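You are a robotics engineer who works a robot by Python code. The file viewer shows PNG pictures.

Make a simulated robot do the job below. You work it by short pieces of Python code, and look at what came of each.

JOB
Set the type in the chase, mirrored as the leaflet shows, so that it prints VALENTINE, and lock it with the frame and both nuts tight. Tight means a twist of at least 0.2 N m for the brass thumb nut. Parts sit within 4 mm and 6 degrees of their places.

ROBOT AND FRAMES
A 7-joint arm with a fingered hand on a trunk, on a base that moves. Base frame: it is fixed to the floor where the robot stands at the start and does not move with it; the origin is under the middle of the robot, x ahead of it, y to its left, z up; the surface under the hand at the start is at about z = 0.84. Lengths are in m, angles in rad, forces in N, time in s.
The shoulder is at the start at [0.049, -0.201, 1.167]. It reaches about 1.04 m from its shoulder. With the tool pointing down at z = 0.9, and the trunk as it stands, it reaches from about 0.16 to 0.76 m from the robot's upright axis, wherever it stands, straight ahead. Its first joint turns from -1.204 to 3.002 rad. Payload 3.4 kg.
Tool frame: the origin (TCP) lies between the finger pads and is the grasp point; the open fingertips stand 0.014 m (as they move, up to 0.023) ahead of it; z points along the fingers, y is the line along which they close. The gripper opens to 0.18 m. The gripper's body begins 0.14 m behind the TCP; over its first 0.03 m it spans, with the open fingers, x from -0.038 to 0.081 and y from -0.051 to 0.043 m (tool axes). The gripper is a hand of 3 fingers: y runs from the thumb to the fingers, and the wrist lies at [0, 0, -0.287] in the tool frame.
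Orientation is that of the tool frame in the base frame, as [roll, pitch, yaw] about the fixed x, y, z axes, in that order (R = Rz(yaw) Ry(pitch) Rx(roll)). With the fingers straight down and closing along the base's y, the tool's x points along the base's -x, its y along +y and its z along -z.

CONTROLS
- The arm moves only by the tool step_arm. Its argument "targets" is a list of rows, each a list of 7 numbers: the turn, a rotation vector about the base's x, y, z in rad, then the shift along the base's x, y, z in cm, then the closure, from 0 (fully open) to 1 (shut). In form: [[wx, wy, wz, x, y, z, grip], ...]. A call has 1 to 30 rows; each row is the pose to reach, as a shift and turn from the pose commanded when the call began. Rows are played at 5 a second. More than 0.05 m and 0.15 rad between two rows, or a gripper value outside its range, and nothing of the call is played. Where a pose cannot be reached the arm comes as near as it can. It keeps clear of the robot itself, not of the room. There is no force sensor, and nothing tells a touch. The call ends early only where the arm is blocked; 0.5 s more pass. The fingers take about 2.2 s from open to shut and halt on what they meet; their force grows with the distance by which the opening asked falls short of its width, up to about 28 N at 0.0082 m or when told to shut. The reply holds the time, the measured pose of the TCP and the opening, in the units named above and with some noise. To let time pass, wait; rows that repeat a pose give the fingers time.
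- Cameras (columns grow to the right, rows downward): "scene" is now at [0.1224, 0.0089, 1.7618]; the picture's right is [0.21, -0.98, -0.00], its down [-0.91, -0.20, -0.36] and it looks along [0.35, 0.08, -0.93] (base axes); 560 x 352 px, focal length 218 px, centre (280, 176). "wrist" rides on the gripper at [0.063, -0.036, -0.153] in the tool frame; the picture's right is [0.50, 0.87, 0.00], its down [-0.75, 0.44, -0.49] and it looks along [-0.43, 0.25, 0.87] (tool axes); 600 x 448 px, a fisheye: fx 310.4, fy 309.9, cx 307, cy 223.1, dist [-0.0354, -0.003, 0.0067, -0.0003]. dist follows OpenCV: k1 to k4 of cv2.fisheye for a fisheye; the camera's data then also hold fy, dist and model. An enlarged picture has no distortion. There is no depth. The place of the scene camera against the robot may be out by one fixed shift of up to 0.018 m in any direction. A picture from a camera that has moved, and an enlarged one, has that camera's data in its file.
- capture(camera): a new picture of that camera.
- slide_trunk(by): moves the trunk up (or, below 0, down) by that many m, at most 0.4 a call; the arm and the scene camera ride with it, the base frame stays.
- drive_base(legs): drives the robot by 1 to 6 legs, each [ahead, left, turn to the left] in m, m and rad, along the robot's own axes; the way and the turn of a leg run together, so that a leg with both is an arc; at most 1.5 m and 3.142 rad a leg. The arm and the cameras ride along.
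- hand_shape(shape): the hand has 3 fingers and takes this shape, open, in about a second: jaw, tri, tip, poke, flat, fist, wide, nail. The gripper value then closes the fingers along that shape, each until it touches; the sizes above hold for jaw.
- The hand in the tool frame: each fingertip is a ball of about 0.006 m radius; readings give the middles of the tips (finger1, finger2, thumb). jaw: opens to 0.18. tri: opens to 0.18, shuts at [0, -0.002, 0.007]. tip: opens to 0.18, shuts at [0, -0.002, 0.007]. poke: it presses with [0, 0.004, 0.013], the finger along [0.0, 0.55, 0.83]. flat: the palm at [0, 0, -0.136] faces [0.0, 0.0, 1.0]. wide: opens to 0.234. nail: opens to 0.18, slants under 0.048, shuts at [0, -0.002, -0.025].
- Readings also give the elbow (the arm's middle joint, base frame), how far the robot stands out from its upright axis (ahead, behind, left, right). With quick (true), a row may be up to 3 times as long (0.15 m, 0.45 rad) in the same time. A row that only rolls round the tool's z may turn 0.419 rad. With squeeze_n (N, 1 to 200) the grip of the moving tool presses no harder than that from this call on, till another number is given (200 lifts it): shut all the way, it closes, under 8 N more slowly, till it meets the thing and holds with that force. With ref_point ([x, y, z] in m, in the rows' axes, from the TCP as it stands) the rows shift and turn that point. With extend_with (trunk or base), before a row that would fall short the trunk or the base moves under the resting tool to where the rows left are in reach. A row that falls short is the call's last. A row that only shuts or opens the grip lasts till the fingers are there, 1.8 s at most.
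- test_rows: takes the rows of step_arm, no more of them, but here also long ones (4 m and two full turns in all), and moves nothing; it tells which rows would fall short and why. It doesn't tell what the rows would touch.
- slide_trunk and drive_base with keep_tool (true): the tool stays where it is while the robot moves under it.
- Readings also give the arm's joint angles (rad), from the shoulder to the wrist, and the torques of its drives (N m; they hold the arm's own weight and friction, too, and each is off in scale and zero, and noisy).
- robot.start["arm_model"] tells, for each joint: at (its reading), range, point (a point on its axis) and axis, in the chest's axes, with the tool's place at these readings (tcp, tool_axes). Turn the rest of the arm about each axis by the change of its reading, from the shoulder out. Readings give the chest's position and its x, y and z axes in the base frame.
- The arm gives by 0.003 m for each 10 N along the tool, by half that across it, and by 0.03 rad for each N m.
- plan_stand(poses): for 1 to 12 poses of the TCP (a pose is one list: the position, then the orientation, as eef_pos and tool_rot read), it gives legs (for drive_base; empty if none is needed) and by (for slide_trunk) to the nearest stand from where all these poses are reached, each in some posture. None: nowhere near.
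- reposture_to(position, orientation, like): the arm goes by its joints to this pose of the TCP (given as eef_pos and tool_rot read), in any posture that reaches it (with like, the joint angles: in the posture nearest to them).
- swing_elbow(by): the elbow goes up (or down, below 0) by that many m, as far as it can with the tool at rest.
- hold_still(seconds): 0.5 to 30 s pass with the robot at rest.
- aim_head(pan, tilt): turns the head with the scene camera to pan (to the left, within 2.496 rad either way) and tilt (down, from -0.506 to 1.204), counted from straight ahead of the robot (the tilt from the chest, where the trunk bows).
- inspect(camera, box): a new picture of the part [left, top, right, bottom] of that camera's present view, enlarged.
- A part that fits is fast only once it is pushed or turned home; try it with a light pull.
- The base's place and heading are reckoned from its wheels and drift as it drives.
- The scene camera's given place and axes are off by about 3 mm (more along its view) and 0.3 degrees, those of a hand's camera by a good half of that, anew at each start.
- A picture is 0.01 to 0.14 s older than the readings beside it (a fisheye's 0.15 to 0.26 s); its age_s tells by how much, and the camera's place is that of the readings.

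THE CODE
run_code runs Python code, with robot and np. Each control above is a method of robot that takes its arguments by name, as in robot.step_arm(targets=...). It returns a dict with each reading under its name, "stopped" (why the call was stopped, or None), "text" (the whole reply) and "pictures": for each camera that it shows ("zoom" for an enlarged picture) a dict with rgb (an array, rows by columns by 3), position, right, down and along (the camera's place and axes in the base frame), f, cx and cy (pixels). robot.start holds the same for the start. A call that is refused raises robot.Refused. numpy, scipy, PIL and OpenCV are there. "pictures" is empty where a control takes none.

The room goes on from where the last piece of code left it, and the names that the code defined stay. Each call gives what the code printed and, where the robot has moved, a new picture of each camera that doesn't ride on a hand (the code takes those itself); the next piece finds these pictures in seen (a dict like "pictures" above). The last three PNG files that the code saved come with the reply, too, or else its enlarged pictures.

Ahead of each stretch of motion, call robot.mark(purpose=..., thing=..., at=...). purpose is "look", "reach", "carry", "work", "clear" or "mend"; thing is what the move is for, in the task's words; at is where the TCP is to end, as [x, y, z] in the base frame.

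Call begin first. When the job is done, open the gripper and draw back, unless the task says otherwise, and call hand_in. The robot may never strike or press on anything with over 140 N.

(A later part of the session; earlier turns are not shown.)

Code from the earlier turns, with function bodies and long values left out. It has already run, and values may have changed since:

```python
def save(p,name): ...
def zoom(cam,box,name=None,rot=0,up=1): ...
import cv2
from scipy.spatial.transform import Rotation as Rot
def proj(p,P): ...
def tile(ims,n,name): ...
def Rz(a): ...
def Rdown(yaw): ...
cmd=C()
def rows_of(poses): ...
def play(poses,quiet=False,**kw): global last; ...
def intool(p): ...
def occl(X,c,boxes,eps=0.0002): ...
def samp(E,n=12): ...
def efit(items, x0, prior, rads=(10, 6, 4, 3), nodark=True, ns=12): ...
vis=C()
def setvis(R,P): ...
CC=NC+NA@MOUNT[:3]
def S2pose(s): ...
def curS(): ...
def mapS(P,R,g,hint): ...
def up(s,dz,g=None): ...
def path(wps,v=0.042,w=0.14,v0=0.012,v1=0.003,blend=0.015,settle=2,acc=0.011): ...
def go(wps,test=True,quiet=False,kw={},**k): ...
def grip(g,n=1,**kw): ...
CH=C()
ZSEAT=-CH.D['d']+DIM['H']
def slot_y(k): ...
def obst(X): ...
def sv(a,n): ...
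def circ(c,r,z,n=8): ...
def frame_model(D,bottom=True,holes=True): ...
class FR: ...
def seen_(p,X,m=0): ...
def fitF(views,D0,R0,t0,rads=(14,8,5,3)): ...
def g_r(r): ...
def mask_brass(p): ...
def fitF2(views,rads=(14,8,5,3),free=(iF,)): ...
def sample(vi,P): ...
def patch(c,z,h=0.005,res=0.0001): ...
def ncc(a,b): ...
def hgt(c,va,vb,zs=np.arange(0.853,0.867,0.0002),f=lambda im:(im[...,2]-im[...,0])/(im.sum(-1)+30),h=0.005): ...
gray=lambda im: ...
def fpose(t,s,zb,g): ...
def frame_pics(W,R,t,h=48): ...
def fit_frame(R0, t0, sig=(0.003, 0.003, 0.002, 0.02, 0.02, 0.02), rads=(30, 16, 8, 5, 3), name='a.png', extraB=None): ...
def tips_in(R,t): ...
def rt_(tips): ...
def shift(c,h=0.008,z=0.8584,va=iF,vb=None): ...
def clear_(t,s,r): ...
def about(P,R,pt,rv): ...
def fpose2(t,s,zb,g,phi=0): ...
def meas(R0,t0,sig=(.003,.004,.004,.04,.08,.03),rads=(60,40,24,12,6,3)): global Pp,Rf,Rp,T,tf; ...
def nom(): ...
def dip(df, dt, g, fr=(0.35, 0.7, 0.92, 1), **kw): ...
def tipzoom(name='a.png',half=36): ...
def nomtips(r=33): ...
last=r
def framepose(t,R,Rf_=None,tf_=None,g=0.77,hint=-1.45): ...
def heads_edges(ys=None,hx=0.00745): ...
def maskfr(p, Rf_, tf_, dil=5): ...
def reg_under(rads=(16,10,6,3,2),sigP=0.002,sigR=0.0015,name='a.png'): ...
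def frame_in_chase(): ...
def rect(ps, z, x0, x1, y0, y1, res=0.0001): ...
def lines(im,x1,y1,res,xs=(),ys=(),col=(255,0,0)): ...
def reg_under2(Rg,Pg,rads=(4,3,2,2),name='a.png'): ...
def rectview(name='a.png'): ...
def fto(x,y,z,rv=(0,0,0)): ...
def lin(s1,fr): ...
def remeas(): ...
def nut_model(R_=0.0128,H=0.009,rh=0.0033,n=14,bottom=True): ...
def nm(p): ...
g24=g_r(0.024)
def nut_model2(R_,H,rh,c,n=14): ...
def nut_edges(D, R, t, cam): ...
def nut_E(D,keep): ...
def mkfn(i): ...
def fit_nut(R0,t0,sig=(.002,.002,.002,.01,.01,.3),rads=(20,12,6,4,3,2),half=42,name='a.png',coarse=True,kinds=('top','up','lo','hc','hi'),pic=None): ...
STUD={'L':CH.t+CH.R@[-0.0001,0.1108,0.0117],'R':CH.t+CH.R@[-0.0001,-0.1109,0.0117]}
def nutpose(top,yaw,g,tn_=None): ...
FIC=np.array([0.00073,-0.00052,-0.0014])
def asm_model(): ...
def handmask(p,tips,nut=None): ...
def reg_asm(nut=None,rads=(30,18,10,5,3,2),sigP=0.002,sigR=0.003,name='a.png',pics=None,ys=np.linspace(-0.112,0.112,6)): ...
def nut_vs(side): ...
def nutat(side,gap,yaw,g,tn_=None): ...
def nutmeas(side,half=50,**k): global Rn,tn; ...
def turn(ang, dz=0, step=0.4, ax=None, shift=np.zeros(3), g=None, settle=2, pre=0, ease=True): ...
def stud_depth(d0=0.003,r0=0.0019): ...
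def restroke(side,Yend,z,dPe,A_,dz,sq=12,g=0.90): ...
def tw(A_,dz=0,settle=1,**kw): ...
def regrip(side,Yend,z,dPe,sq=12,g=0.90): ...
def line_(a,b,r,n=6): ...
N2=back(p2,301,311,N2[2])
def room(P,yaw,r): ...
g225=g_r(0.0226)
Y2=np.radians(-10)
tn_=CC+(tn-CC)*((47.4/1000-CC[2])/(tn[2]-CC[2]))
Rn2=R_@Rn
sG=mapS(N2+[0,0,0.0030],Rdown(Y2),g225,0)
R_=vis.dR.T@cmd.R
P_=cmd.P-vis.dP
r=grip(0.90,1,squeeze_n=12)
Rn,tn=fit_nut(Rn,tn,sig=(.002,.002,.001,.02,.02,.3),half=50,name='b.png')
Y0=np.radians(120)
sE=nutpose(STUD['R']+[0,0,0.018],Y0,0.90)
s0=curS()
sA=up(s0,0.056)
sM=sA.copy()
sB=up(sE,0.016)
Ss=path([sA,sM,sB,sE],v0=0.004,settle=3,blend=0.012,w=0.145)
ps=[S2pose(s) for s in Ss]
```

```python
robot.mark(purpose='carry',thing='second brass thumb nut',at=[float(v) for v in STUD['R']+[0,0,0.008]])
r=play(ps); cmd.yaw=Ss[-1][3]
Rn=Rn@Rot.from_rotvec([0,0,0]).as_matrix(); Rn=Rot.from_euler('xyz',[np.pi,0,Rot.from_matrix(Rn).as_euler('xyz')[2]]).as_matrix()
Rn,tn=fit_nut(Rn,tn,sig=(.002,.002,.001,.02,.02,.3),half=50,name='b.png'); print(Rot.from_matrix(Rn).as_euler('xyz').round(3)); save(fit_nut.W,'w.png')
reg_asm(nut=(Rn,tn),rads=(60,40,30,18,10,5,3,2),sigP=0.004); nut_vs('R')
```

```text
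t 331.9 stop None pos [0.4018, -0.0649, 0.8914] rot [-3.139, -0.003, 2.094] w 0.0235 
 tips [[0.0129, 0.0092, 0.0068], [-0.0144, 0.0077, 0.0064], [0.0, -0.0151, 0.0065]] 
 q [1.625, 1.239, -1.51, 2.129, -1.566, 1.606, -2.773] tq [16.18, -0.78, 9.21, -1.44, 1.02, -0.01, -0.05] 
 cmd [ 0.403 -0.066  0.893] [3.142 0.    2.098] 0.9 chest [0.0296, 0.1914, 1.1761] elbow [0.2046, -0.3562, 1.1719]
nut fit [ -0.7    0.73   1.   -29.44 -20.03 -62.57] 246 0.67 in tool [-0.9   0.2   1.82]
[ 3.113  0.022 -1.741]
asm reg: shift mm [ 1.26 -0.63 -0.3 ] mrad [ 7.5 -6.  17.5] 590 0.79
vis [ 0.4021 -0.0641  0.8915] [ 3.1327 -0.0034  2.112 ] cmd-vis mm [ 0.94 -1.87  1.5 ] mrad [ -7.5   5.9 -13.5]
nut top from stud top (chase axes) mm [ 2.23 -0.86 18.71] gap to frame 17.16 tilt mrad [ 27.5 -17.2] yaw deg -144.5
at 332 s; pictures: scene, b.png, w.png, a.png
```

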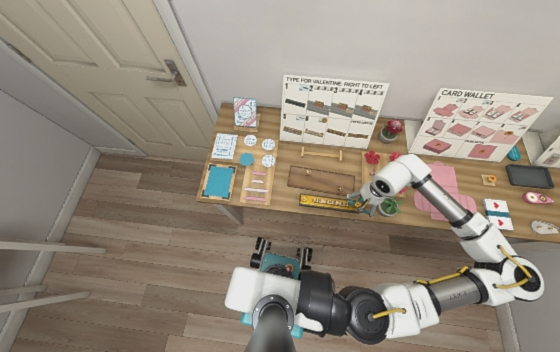

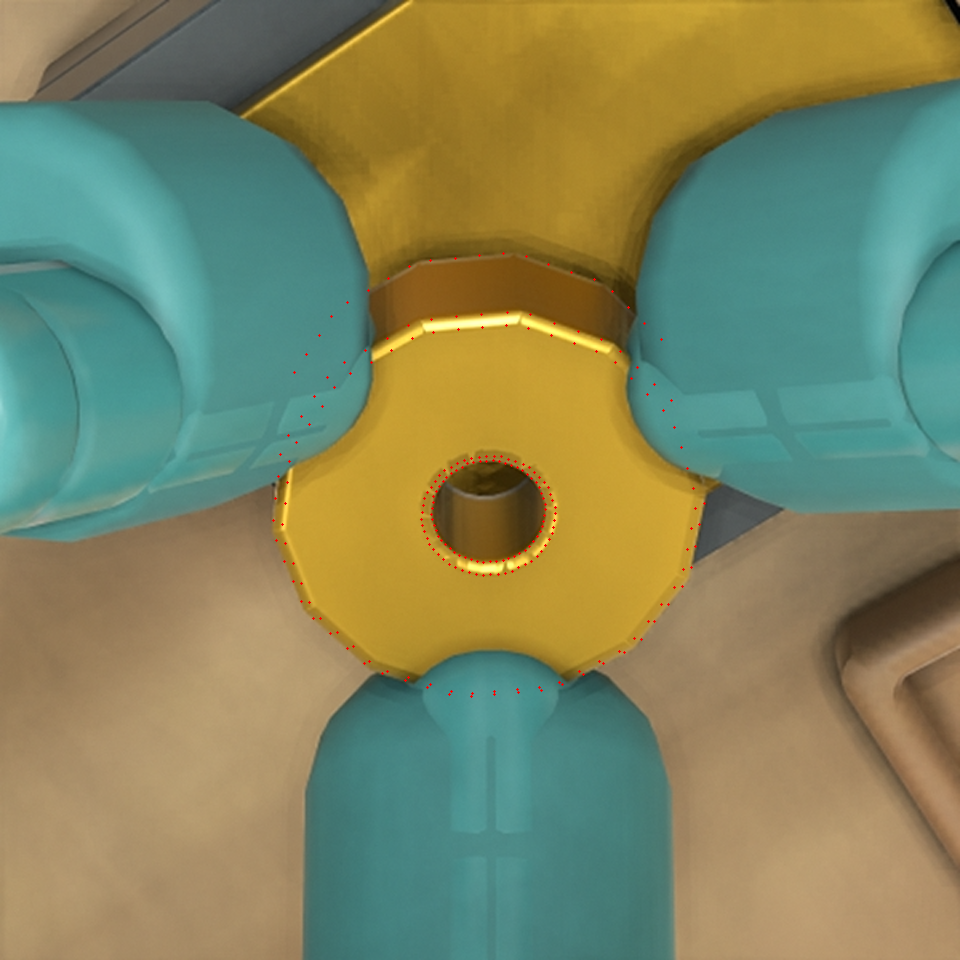

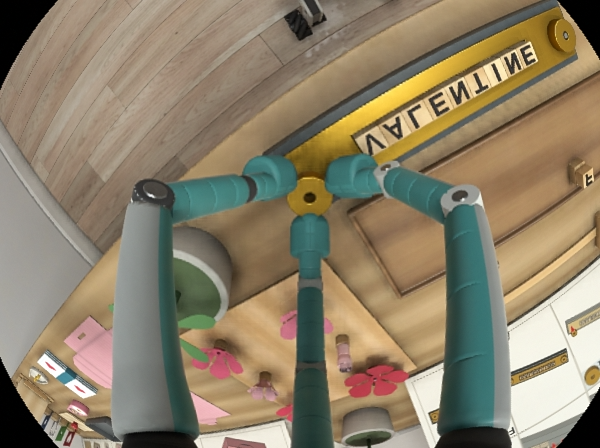

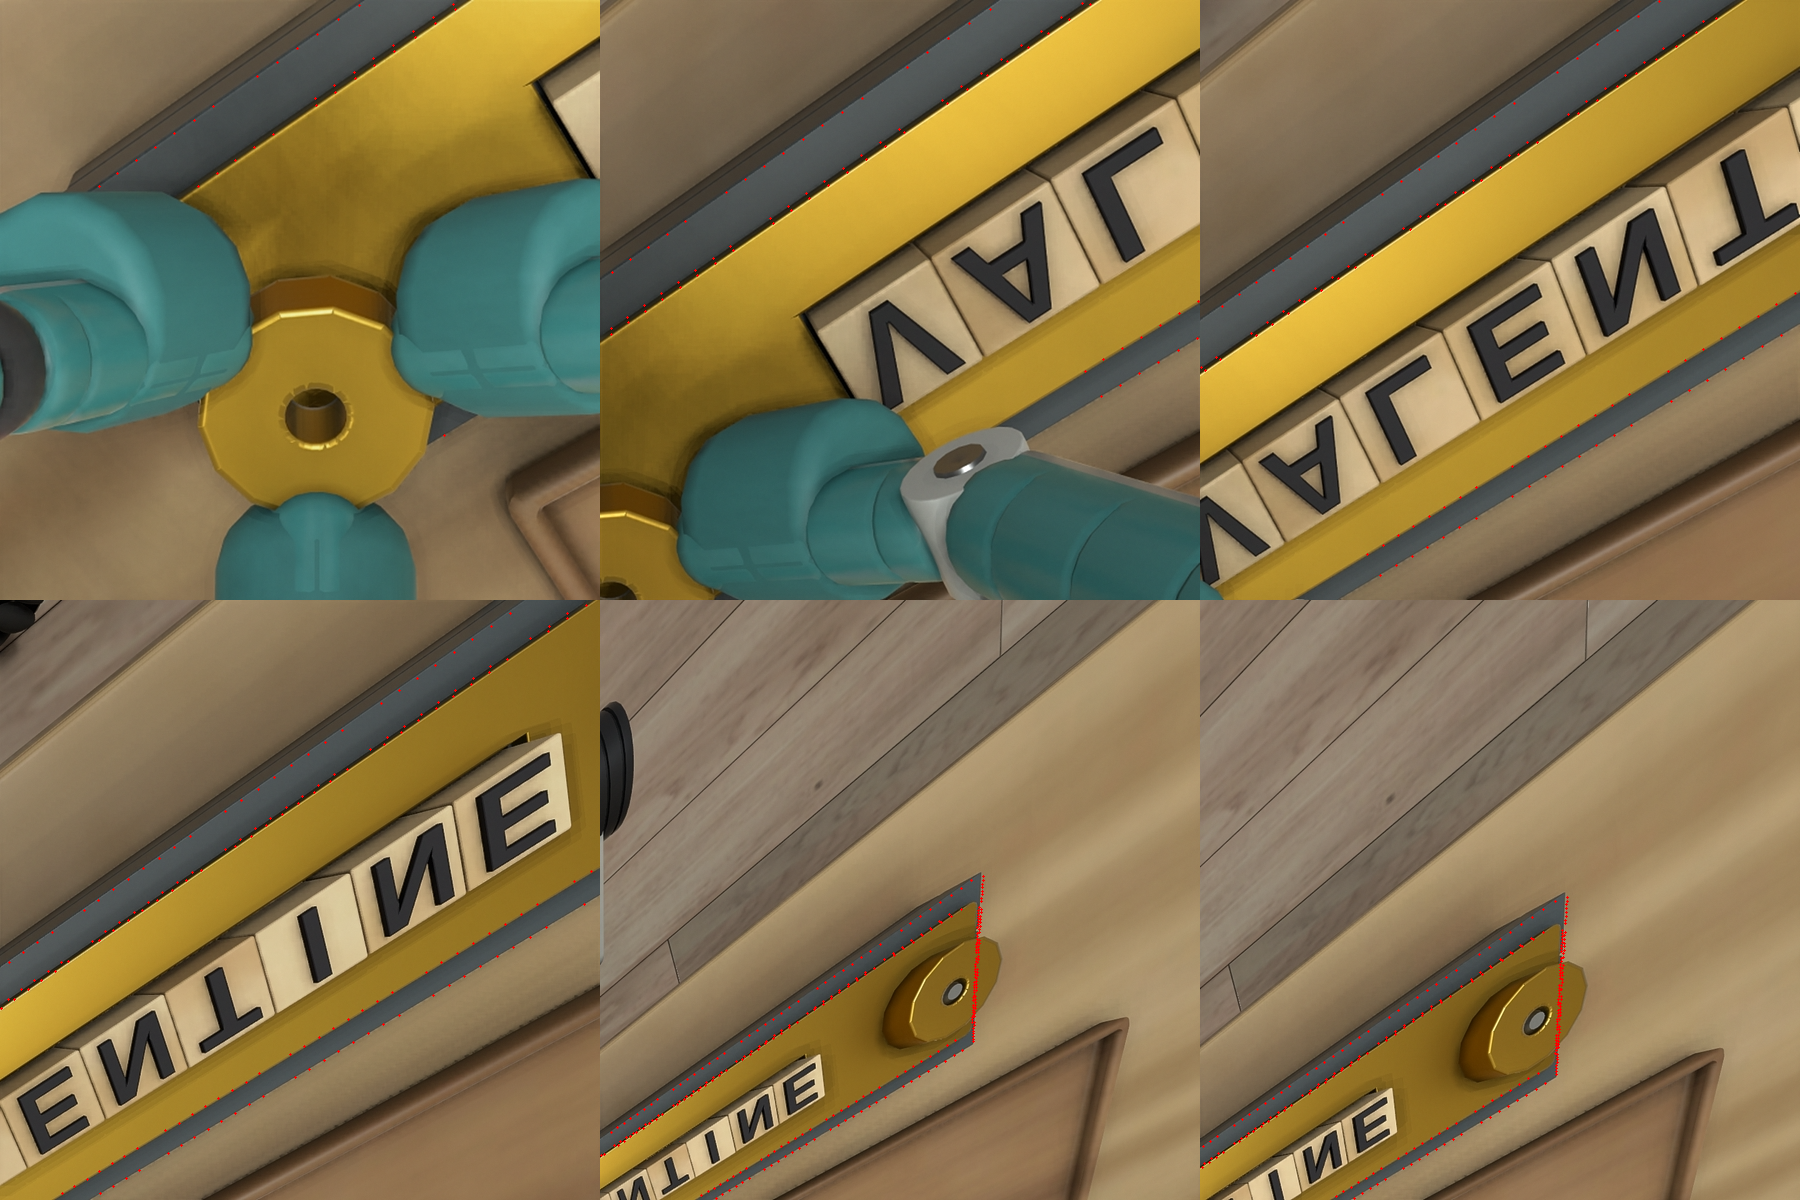

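```python
def reg_asm2(pics=None,nut=None,rads=(16,10,5,3,2),sigP=0.003,sigR=0.002,name='a.png',Rg=None,Pg=None,ys=np.linspace(-0.112,0.112,6)):
    global HOFF
    Rg=vis.dR.T@cmd.R if Rg is None else Rg; Pg=cmd.P-vis.dP if Pg is None else Pg
    if pics is None:
        W=robot.capture(camera='wrist')['pictures']['wrist']; q=intool(W); pics=[]
        for y in ys:
            X=Rg.T@(CH.t+CH.R@[0,y,0]-Pg); u,v=proj(q,X); h=float(np.clip(310*0.036/np.linalg.norm(X-CC),36,70))
            if -10<u<610 and -10<v<458:
                u=min(max(u,h),600-h); v=min(max(v,h),448-h); pics.append(handmask(intool(zoom('wrist',[int(u-h),int(v-h),int(u+h),int(v+h)])),last['fingertips'],nut))
        reg_asm.ps=pics; reg_asm.W=W
    A=lambda *a:np.array(a,float); F0=FIC.copy(); H0=HOFF.copy()
    nb=lambda y:[([-.0125*np.cos(t),y-.0125*np.sin(t),0],[.0125*np.cos(t),y+.0125*np.sin(t),0.0133]) for t in np.radians([15,35,55,75])]
    def tp_(x): return Rot.from_rotvec(x[3:6]).as_matrix()@Rg,Pg+x[:3]
    def fn(x):
        FIC[:]=x[6:9]; E,B=asm_model(); h=A(x[9],x[10],0)
        E=E+[(a+h,b+h) for a,b in heads_edges()]+[(A(-.007,slot_y(k)-.008,ZSEAT)+h,A(.007,slot_y(k)-.008,ZSEAT)+h) for k in range(1,9)]
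        B=B[:2]+[(A(-.0074,-.0729,0)+h,A(.0074,.071,ZSEAT)+h)]+nb(0.1108)
        R,P=tp_(x); return E,B,R.T@CH.R,R.T@(CH.t-P)
    x0=np.r_[np.zeros(6),F0,H0]
    x=efit([(q_,fn) for q_ in pics],x0,lambda x:np.r_[x[:3]/sigP,x[3:5]/sigR,x[5]/0.01,x[6:9]/[.0007,.0006,.005],x[9:]/[.0004,.0004]],rads=rads,nodark=False,ns=6)
    print('asm reg: shift mm',(x[:3]*1000).round(2),'mrad',(x[3:6]*1000).round(1),'frame',(x[6:9]*1000).round(2),'heads',(x[9:]*1000).round(2),efit.n,round(efit.rms,2)); ims=[]
    for q_ in pics:
        im=np.array(q_['rgb']).astype(np.uint8); E_,B_,R_,t_=fn(x); X,T_=samp(E_,8); ok=~occl(X,R_.T@(q_['position']-t_),B_)
        for u,v in proj(q_,X[ok]@R_.T+t_):
            if 0<=u<im.shape[1]-1 and 0<=v<im.shape[0]-1 and not q_['teal'][int(v),int(u)]: cv2.circle(im,(int(round(u)),int(round(v))),1,(255,0,0),-1)
        ims.append(im)
    HOFF=x[9:].copy()
    if name: tile(ims,3,name)
    setvis(*tp_(x))
HOFF=np.zeros(2); FIC[:]=0
Rg=Rz(0.016)@cmd.R
reg_asm2(pics=reg_asm.ps,Rg=Rg,Pg=vis.P.copy(),rads=(20,14,10,5,3,2)); nut_vs('R')
```

```text
asm reg: shift mm [0.04 1.26 0.66] mrad [ 0.8  2.8 -6.1] frame [0.08 0.35 1.27] heads [0.28 0.1 ] 995 0.49
vis [ 0.4021 -0.0628  0.8922] [-3.1396 -0.0021  2.1083] cmd-vis mm [ 0.89 -3.14  0.84] mrad [-0.8 -2.8 -9.9]
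nut top from stud top (chase axes) mm [ 2.37  0.38 19.36] gap to frame 17.82 tilt mrad [ 36.7 -11.4] yaw deg -144.7
at 332 s; pictures: a.png
```

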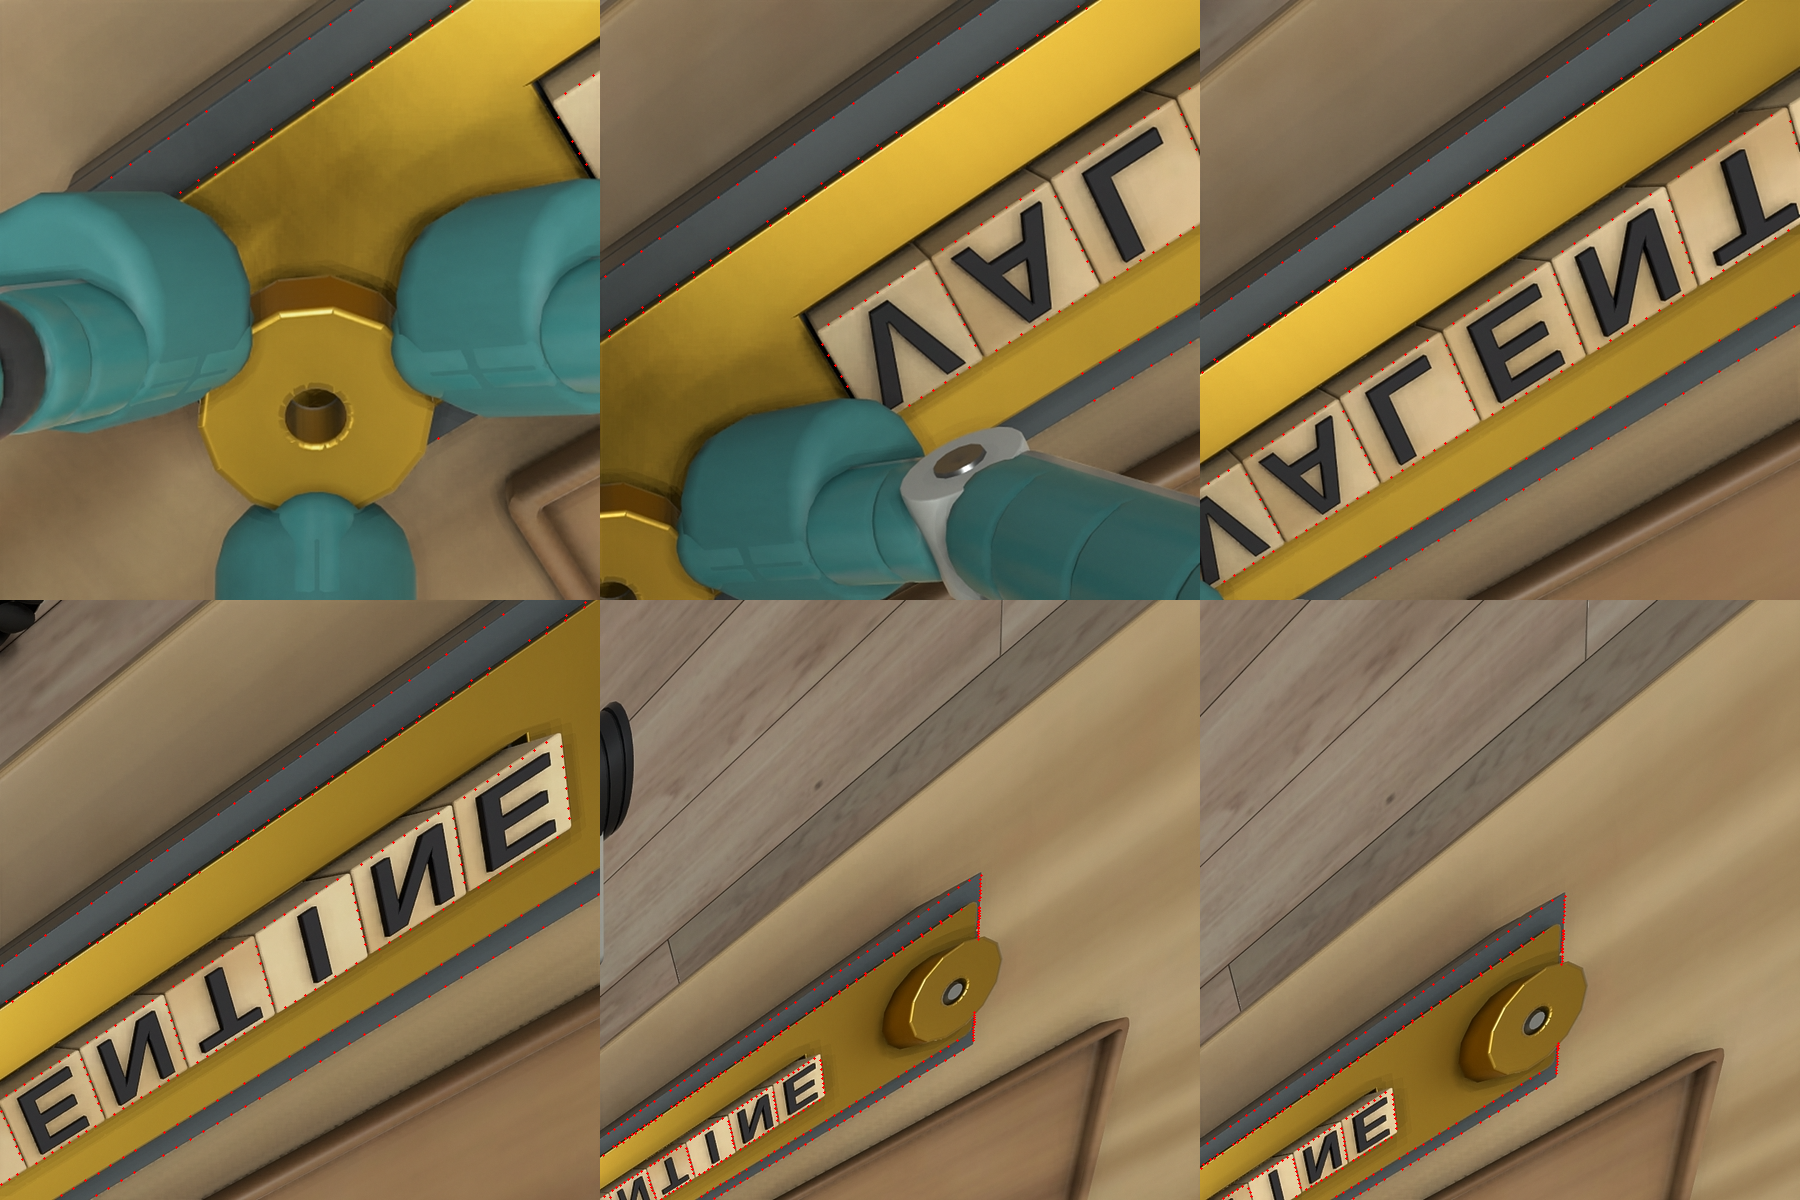

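```python
tn=CC+(tn-CC)*((0.0030-CC[2])/(tn[2]-CC[2])); tb=tn+Rn@[0,0,-0.008]; print(tn,tb)
s=nutat('R',5.2,Y0+0.0099+0.004,0.90,tn_=np.array([tb[0],tb[1],tn[2]])); s0=curS(); s[3:6]=s0[3:6]; print((s-s0).round(4)); ps=[]
for f_,fz in [(0.5,0.12),(0.95,0.32),(1,0.55),(1,0.76),(1,0.93),(1,1),(1,1)]:
    q=s0+(s-s0)*f_; q[2]=s0[2]+(s[2]-s0[2])*fz; ps.append(S2pose(q))
r=play(ps); cmd.yaw=s[3]
def nutmeas(side,half=50,**k):
    global Rn,tn
    Rn,tn=fit_nut(Rn,tn,sig=(.002,.002,.001,.02,.02,.3),half=half,name='b.png',**k); print('nut rot in tool',Rot.from_matrix(Rn).as_euler('xyz').round(3))
    reg_asm2(nut=(Rn,tn),name=None,rads=(24,16,10,5,3,2)); return nut_vs(side)
nutmeas('R')
```

```text
[-0.00137386  0.00048754  0.003     ] [-0.00118175  0.00027733  0.01099493]
[-0.0025 -0.0004 -0.0114  0.      0.      0.      0.    ]
t 333.5 stop None pos [0.398, -0.065, 0.8813] rot [-3.137, -0.002, 2.093] w 0.022 
 tips [[0.0136, 0.008, 0.0059], [-0.015, 0.0089, 0.0077], [0.0, -0.0151, 0.0065]] 
 q [1.604, 1.244, -1.517, 2.135, -1.587, 1.587, -2.772] tq [15.9, -1.45, 8.71, -1.16, 0.92, -0.1, -0.11] 
 cmd [ 0.4005 -0.0664  0.8816] [3.142 0.    2.098] 0.9 chest [0.0296, 0.1913, 1.1761] elbow [0.2035, -0.3577, 1.1651]
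nut fit [ 0.29 -0.7   0.98  7.1  21.52 -1.05] 260 0.68 in tool [-0.76  0.11  1.99]
nut rot in tool [ 3.121  0.    -1.74 ]
asm reg: shift mm [-0.55 -0.07  1.11] mrad [ 0.7  1.1 -0.6] frame [0.09 0.14 1.62] heads [0.32 0.13] 1004 0.51
vis [ 0.399  -0.0633  0.8819] [-3.139  -0.0033  2.1077] cmd-vis mm [ 1.44 -3.06 -0.27] mrad [-1.5 -3.9 -9.4]
nut top from stud top (chase axes) mm [-0.89  0.29  8.86] gap to frame 7.31 tilt mrad [ 16.1 -18.8] yaw deg -144.8
at 334 s; pictures: scene, b.png
```

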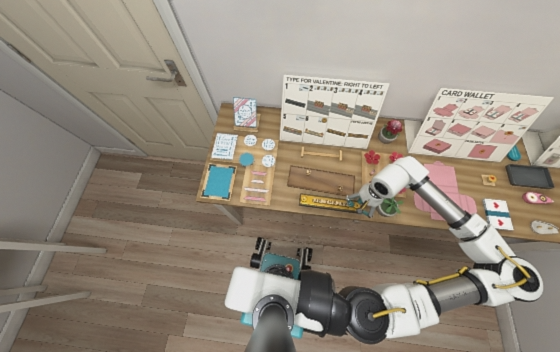

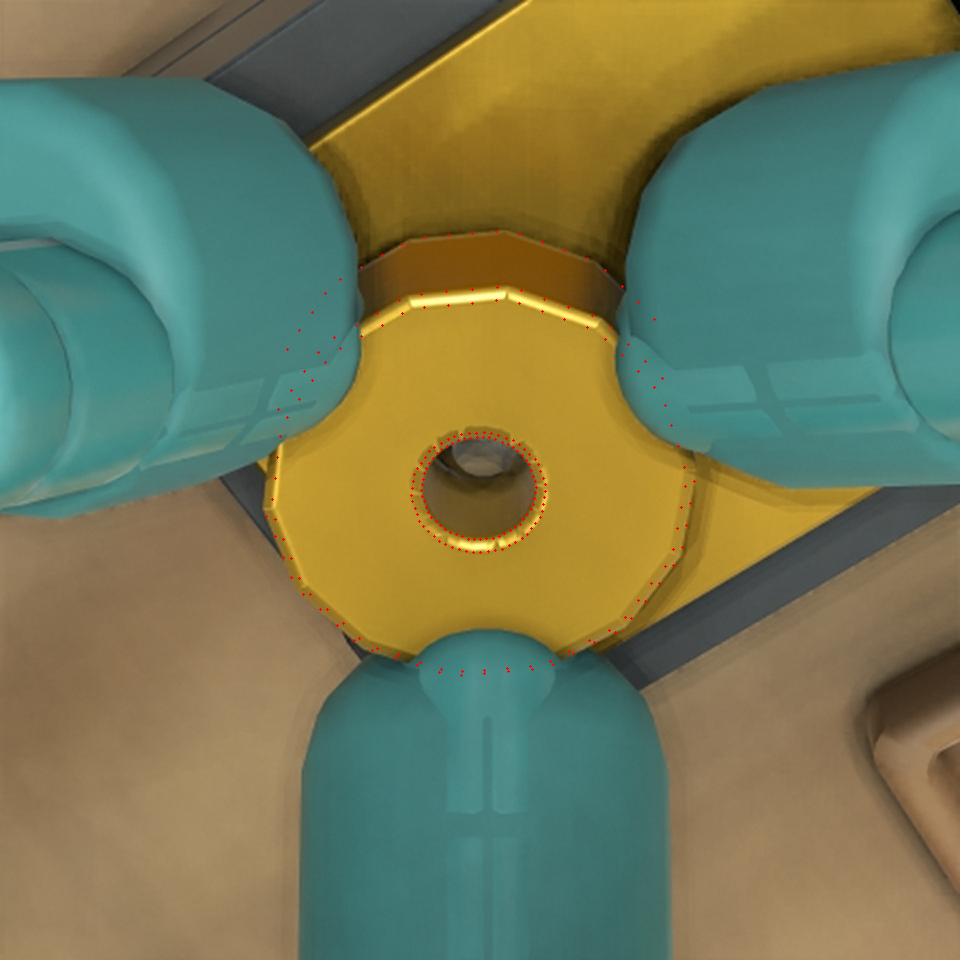

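```python
robot.mark(purpose='work',thing='second brass thumb nut',at=[float(v) for v in STUD['R']+[0,0,0.004]])
A_=5.62
ps=turn(A_,dz=0.0009,step=0.415,shift=CH.R@np.array([0.0004,-0.0001,-0.0029]),pre=2,settle=3,ax=np.array([-0.0011,0.0003,0]))
r=play(ps); cmd.yaw-=A_; print(rt_(r['fingertips']).tolist())
vis.dR=Rot.from_rotvec([-0.001,-0.001,-0.018]).as_matrix()
nutmeas('R'); stud_depth()
```

```text
t 337.6 stop None pos [0.3987, -0.0667, 0.8788] rot [3.141, -0.001, 2.761] w 0.0228 
 tips [[0.0126, 0.0081, 0.0065], [-0.0147, 0.0079, 0.0055], [0.0, -0.0151, 0.0065]] 
 q [1.539, 1.246, -1.463, 2.136, -1.607, 1.592, 2.84] tq [15.39, 0.44, 8.81, -0.43, 0.77, -0.1, 0.0] 
 cmd [ 0.4006 -0.0671  0.8778] [3.142 0.    2.762] 0.9 chest [0.029, 0.1911, 1.1776] elbow [0.2022, -0.3575, 1.1623]
[[15.0, 0.7, 6.5], [16.7, 0.5, 5.5], [15.1, -0.0, 6.5]]
nut fit [ 0.45 -0.52  0.54 17.07  1.49 49.7 ] 243 0.66 in tool [-0.34 -0.42  1.44]
nut rot in tool [ 3.138 -0.001 -1.79 ]
asm reg: shift mm [ 0.64  0.58 -0.43] mrad [-0.2  1.9  4.6] frame [ 0.06 -0.16  2.33] heads [0.11 0.34] 608 0.49
vis [ 0.3997 -0.0635  0.8776] [-3.1413 -0.003   2.7842] cmd-vis mm [ 0.81 -3.64  0.16] mrad [ -0.8  -2.9 -22.6]
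nut top from stud top (chase axes) mm [-0.49  0.18  5.18] gap to frame 3.64 tilt mrad [ 6.3 -3.2] yaw deg -103.2
stud top below nut top mm 3.52 (blob 3.0 ) r 1.97 side 0.01 -> gap 1.97
at 338 s; pictures: scene, b.png
```

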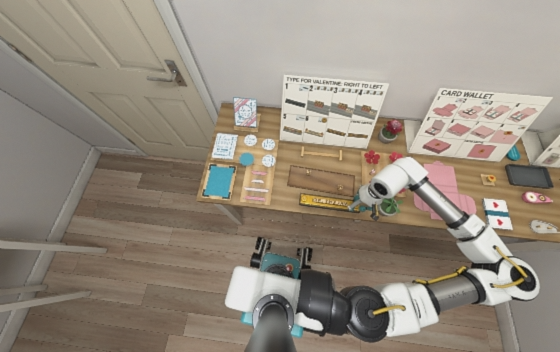

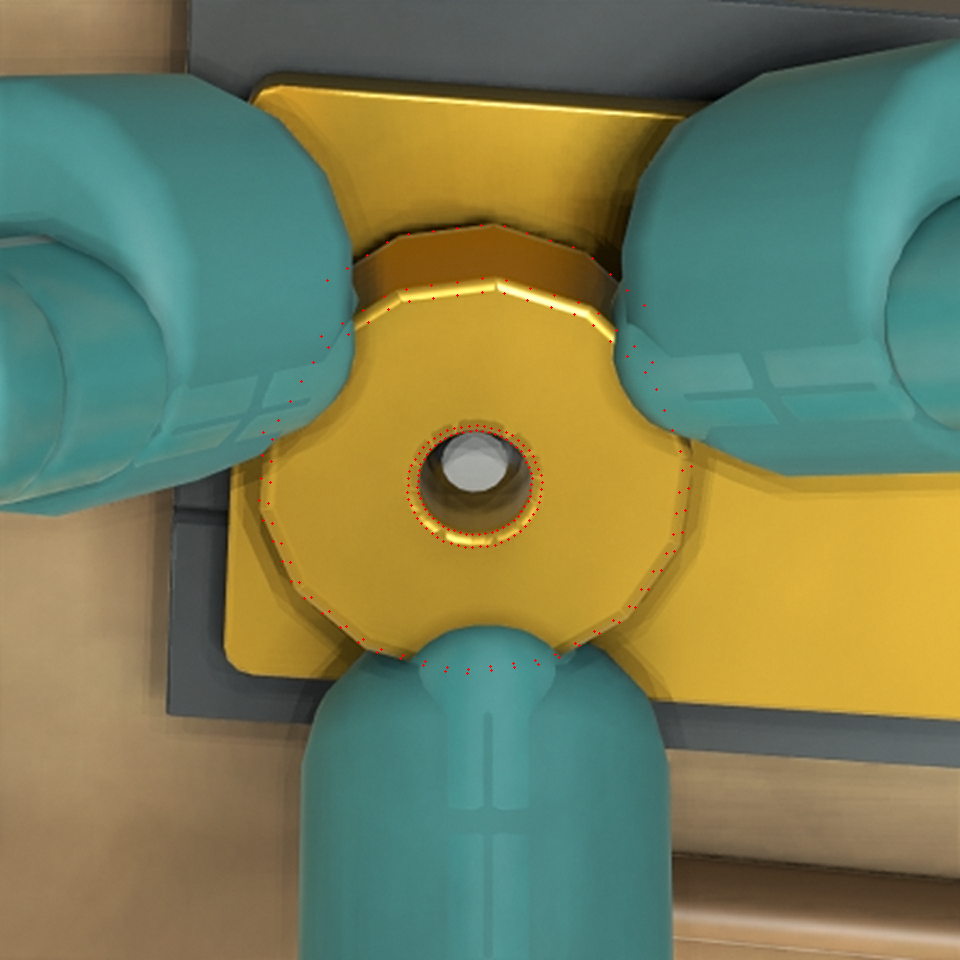

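```python
dPR=np.array([0.0010,-0.0034,0.0007])
r=restroke('R',np.radians(125),0.8776,dPR,5.75,0.0008)
Rn,tn=fit_nut(Rn,tn,sig=(.002,.002,.001,.02,.02,.3),half=50,name='b.png'); d=stud_depth()
if 0.002<d<0.0031 and r['joint torques'][6]<0.08 and np.hypot(*tn[:2])<0.002:
    r=restroke('R',np.radians(125),0.8768,dPR,5.75,0.0008)
nutmeas('R'); stud_depth()
```

```text
j7 -2.857 tq [15.65, -1.41, 8.92, -1.04, 0.94, 0.07, -0.07]
[[16.7, -0.1, 6.0], [16.9, 0.5, 7.4], [16.3, -0.5, 5.4]]
t 348.0 stop None pos [0.3988, -0.0659, 0.8765] rot [3.141, -0.004, 2.709] w 0.024 
 tips [[0.0128, 0.0076, 0.0054], [-0.0135, 0.0083, 0.0069], [-0.0005, -0.0163, 0.0054]] 
 q [1.56, 1.248, -1.475, 2.138, -1.599, 1.592, 2.892] tq [17.05, 0.18, 10.42, -1.53, 0.61, -0.48, -0.03] 
 cmd [ 0.4014 -0.0675  0.8775] [3.142 0.    2.715] 0.9 chest [0.0297, 0.191, 1.1742] elbow [0.2002, -0.3585, 1.161]
[[14.9, 0.2, 5.4], [15.8, -0.4, 6.9], [16.3, -0.5, 5.4]]
nut fit [ -0.28  -0.31   0.21   4.2   -4.15 179.14] 229 0.56 in tool [ 0.02 -0.21  1.23]
stud top below nut top mm 2.74 (blob 2.6 ) r 1.98 side -0.0 -> gap 1.19
j7 -2.861 tq [15.52, -2.03, 8.64, -0.71, 0.9, 0.05, -0.05]
[[15.8, -0.4, 6.0], [16.6, 0.7, 7.6], [15.2, -0.0, 6.2]]
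t 358.1 stop None pos [0.3994, -0.0662, 0.8749] rot [-3.141, -0.004, 2.711] w 0.0238 
 tips [[0.0139, 0.0076, 0.006], [-0.0135, 0.0087, 0.006], [0.0, -0.0152, 0.0062]] 
 q [1.609, 1.25, -1.513, 2.142, -1.587, 1.59, 2.894] tq [16.1, -2.47, 9.58, -0.56, 1.71, -0.49, -0.01] 
 cmd [ 0.4014 -0.0675  0.8767] [3.142 0.    2.715] 0.9 chest [0.0322, 0.1903, 1.1691] elbow [0.2009, -0.3584, 1.1617]
[[15.8, -0.4, 6.0], [16.0, -0.8, 6.0], [15.2, -0.0, 6.2]]
nut fit [ -0.52  -1.19   0.55 -16.67 -10.96  32.82] 246 0.74 in tool [ 1.32 -0.2   0.69]
nut rot in tool [ 3.124  0.013 -2.002]
asm reg: shift mm [ 0.34 -0.43 -0.94] mrad [-1.1  1.3 -8.5] frame [ 0.06 -0.09  2.28] heads [0.2  0.42] 673 0.44
vis [ 0.4009 -0.0643  0.8756] [-3.1396 -0.0037  2.7289] cmd-vis mm [ 0.47 -3.21  1.09] mrad [  0.3  -4.2 -14. ]
nut top from stud top (chase axes) mm [-0.74  0.23  3.93] gap to frame 2.38 tilt mrad [22.5 11.8] yaw deg -94.2
stud top below nut top mm 1.76 (blob 1.8 ) r 1.99 side 0.0 -> gap 0.21
at 358 s; pictures: scene, b.png
```

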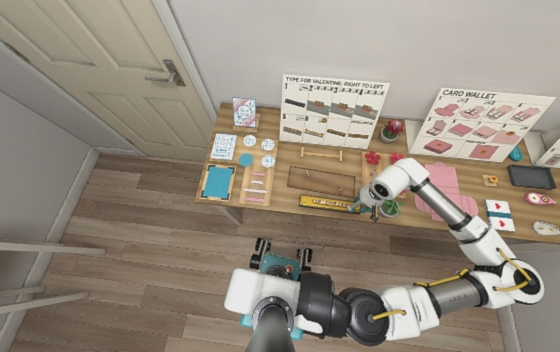

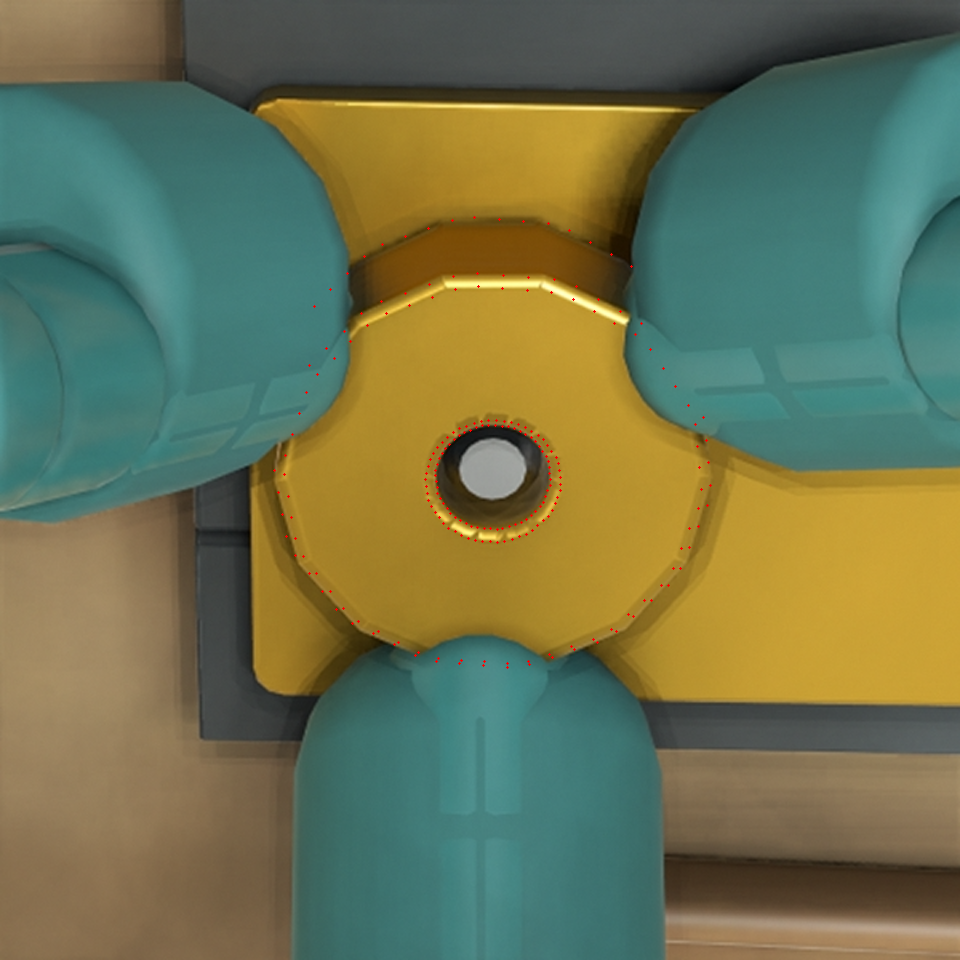

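```python
dPR=np.array([0.0006,-0.0032,0.0008])
r=restroke('R',np.radians(125),0.8761,dPR,5.75,0.0006)
Rn=Rot.from_euler('xyz',[np.pi,0,0]).as_matrix(); nutmeas('R'); stud_depth()
```

```text
j7 -2.859 tq [15.34, -1.59, 8.65, -0.65, 0.81, 0.06, -0.1]
[[15.6, 1.5, 5.3], [11.8, -1.8, 4.8], [18.9, -0.5, 6.4]]
t 368.2 stop None pos [0.399, -0.0657, 0.8759] rot [3.138, -0.001, 2.718] w 0.0228 
 tips [[0.0136, 0.0013, 0.0054], [-0.0069, 0.0126, 0.0056], [0.0001, -0.0161, 0.0062]] 
 q [1.613, 1.253, -1.522, 2.145, -1.588, 1.578, 2.889] tq [16.18, -0.35, 9.33, -1.98, -0.07, 0.27, 0.17] 
 cmd [ 0.401  -0.0673  0.8763] [3.142 0.    2.715] 0.9 chest [0.0309, 0.1932, 1.1705] elbow [0.1993, -0.3589, 1.1655]
[[12.4, -5.7, 5.4], [12.3, -7.5, 5.6], [16.1, 0.1, 6.2]]
nut fit [  -1.72    1.9    -1.77   11.43    3.66 -196.33] 208 0.61 in tool [-0.4  -2.1   2.46]
nut rot in tool [-3.131 -0.006  0.196]
asm reg: shift mm [-0.06  2.32  0.59] mrad [ 2.5 -3.3 20.8] frame [-0.44 -0.14 -3.63] heads [0.09 0.46] 680 0.43
vis [ 0.4005 -0.0618  0.8758] [ 3.14   -0.0017  2.7496] cmd-vis mm [ 0.52 -5.53  0.5 ] mrad [ -2.1  -0.9 -34.8]
nut top from stud top (chase axes) mm [-0.33  0.28  2.34] gap to frame 0.79 tilt mrad [2.8 9.6] yaw deg 141.0
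stud top below nut top mm 1.09 (blob 1.1 ) r 1.99 side -0.02 -> gap -0.46
at 368 s; pictures: scene, b.png
```

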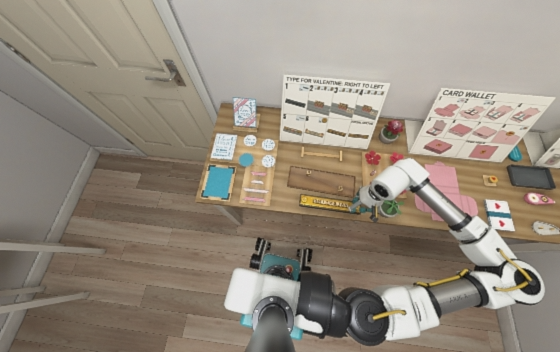

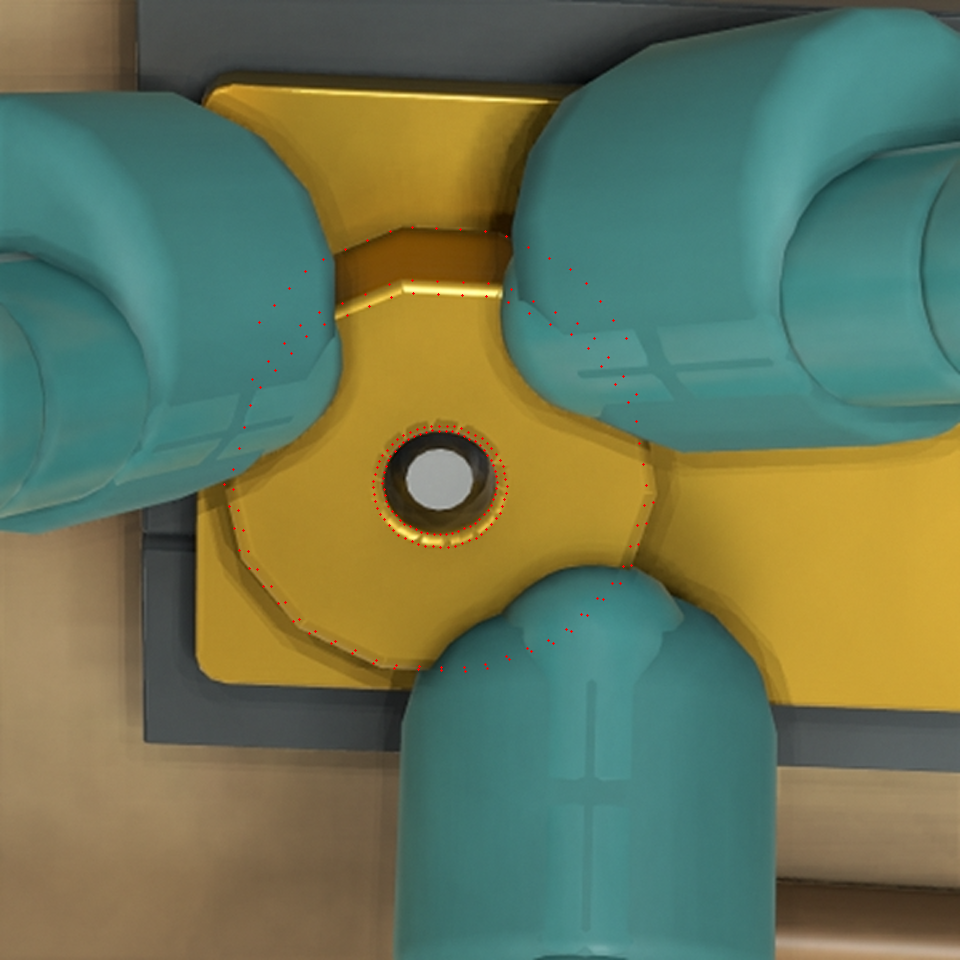

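```python
r=grip(g24,1); print(rt_(r['fingertips']).tolist())
nutmeas('R'); stud_depth()
reg_asm2(pics=reg_asm.ps,name='a.png',rads=(5,3,2))
```

```text
t 369.8 stop None pos [0.3991, -0.0659, 0.8764] rot [3.139, 0.003, 2.711] w 0.0365 
 tips [[0.021, 0.0119, 0.0074], [-0.0197, 0.0112, 0.0071], [-0.0002, -0.0238, 0.0072]] 
 q [1.613, 1.251, -1.522, 2.143, -1.59, 1.581, 2.896] tq [15.55, -1.36, 8.4, -0.85, 0.83, 0.03, -0.09] 
 cmd [ 0.401  -0.0673  0.8763] [3.142 0.    2.715] 0.802 chest [0.0305, 0.1918, 1.1711] elbow [0.2018, -0.3567, 1.1615]
[[24.1, -0.2, 7.4], [22.7, 0.2, 7.1], [23.8, -0.2, 7.2]]
nut fit [  1.16  -0.59  -0.29  -5.14  -8.57 -34.13] 301 0.54 in tool [ 0.62 -1.3   2.76]
nut rot in tool [-3.136  0.003  0.231]
asm reg: shift mm [ 0.68 -1.15  0.09] mrad [ -0.5   0.5 -18.6] frame [-0.42 -0.05 -3.24] heads [0.04 0.45] 684 0.45
vis [ 0.4012 -0.0629  0.8759] [ 3.1406 -0.002   2.731 ] cmd-vis mm [-0.16 -4.38  0.41] mrad [ -1.7  -1.4 -16.2]
nut top from stud top (chase axes) mm [-0.31  0.28  2.13] gap to frame 0.59 tilt mrad [6.8 0.6] yaw deg 138.0
stud top below nut top mm 1.08 (blob 1.1 ) r 1.99 side -0.0 -> gap -0.47
asm reg: shift mm [-0.   -0.01 -0.01] mrad [-0.1 -0.2 -0. ] frame [-0.42 -0.05 -3.28] heads [0.04 0.43] 682 0.43
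vis [ 0.4012 -0.0629  0.8759] [ 3.1406 -0.0018  2.731 ] cmd-vis mm [-0.15 -4.38  0.42] mrad [ -1.6  -1.2 -16.1]
at 370 s; pictures: scene, b.png, a.png
```

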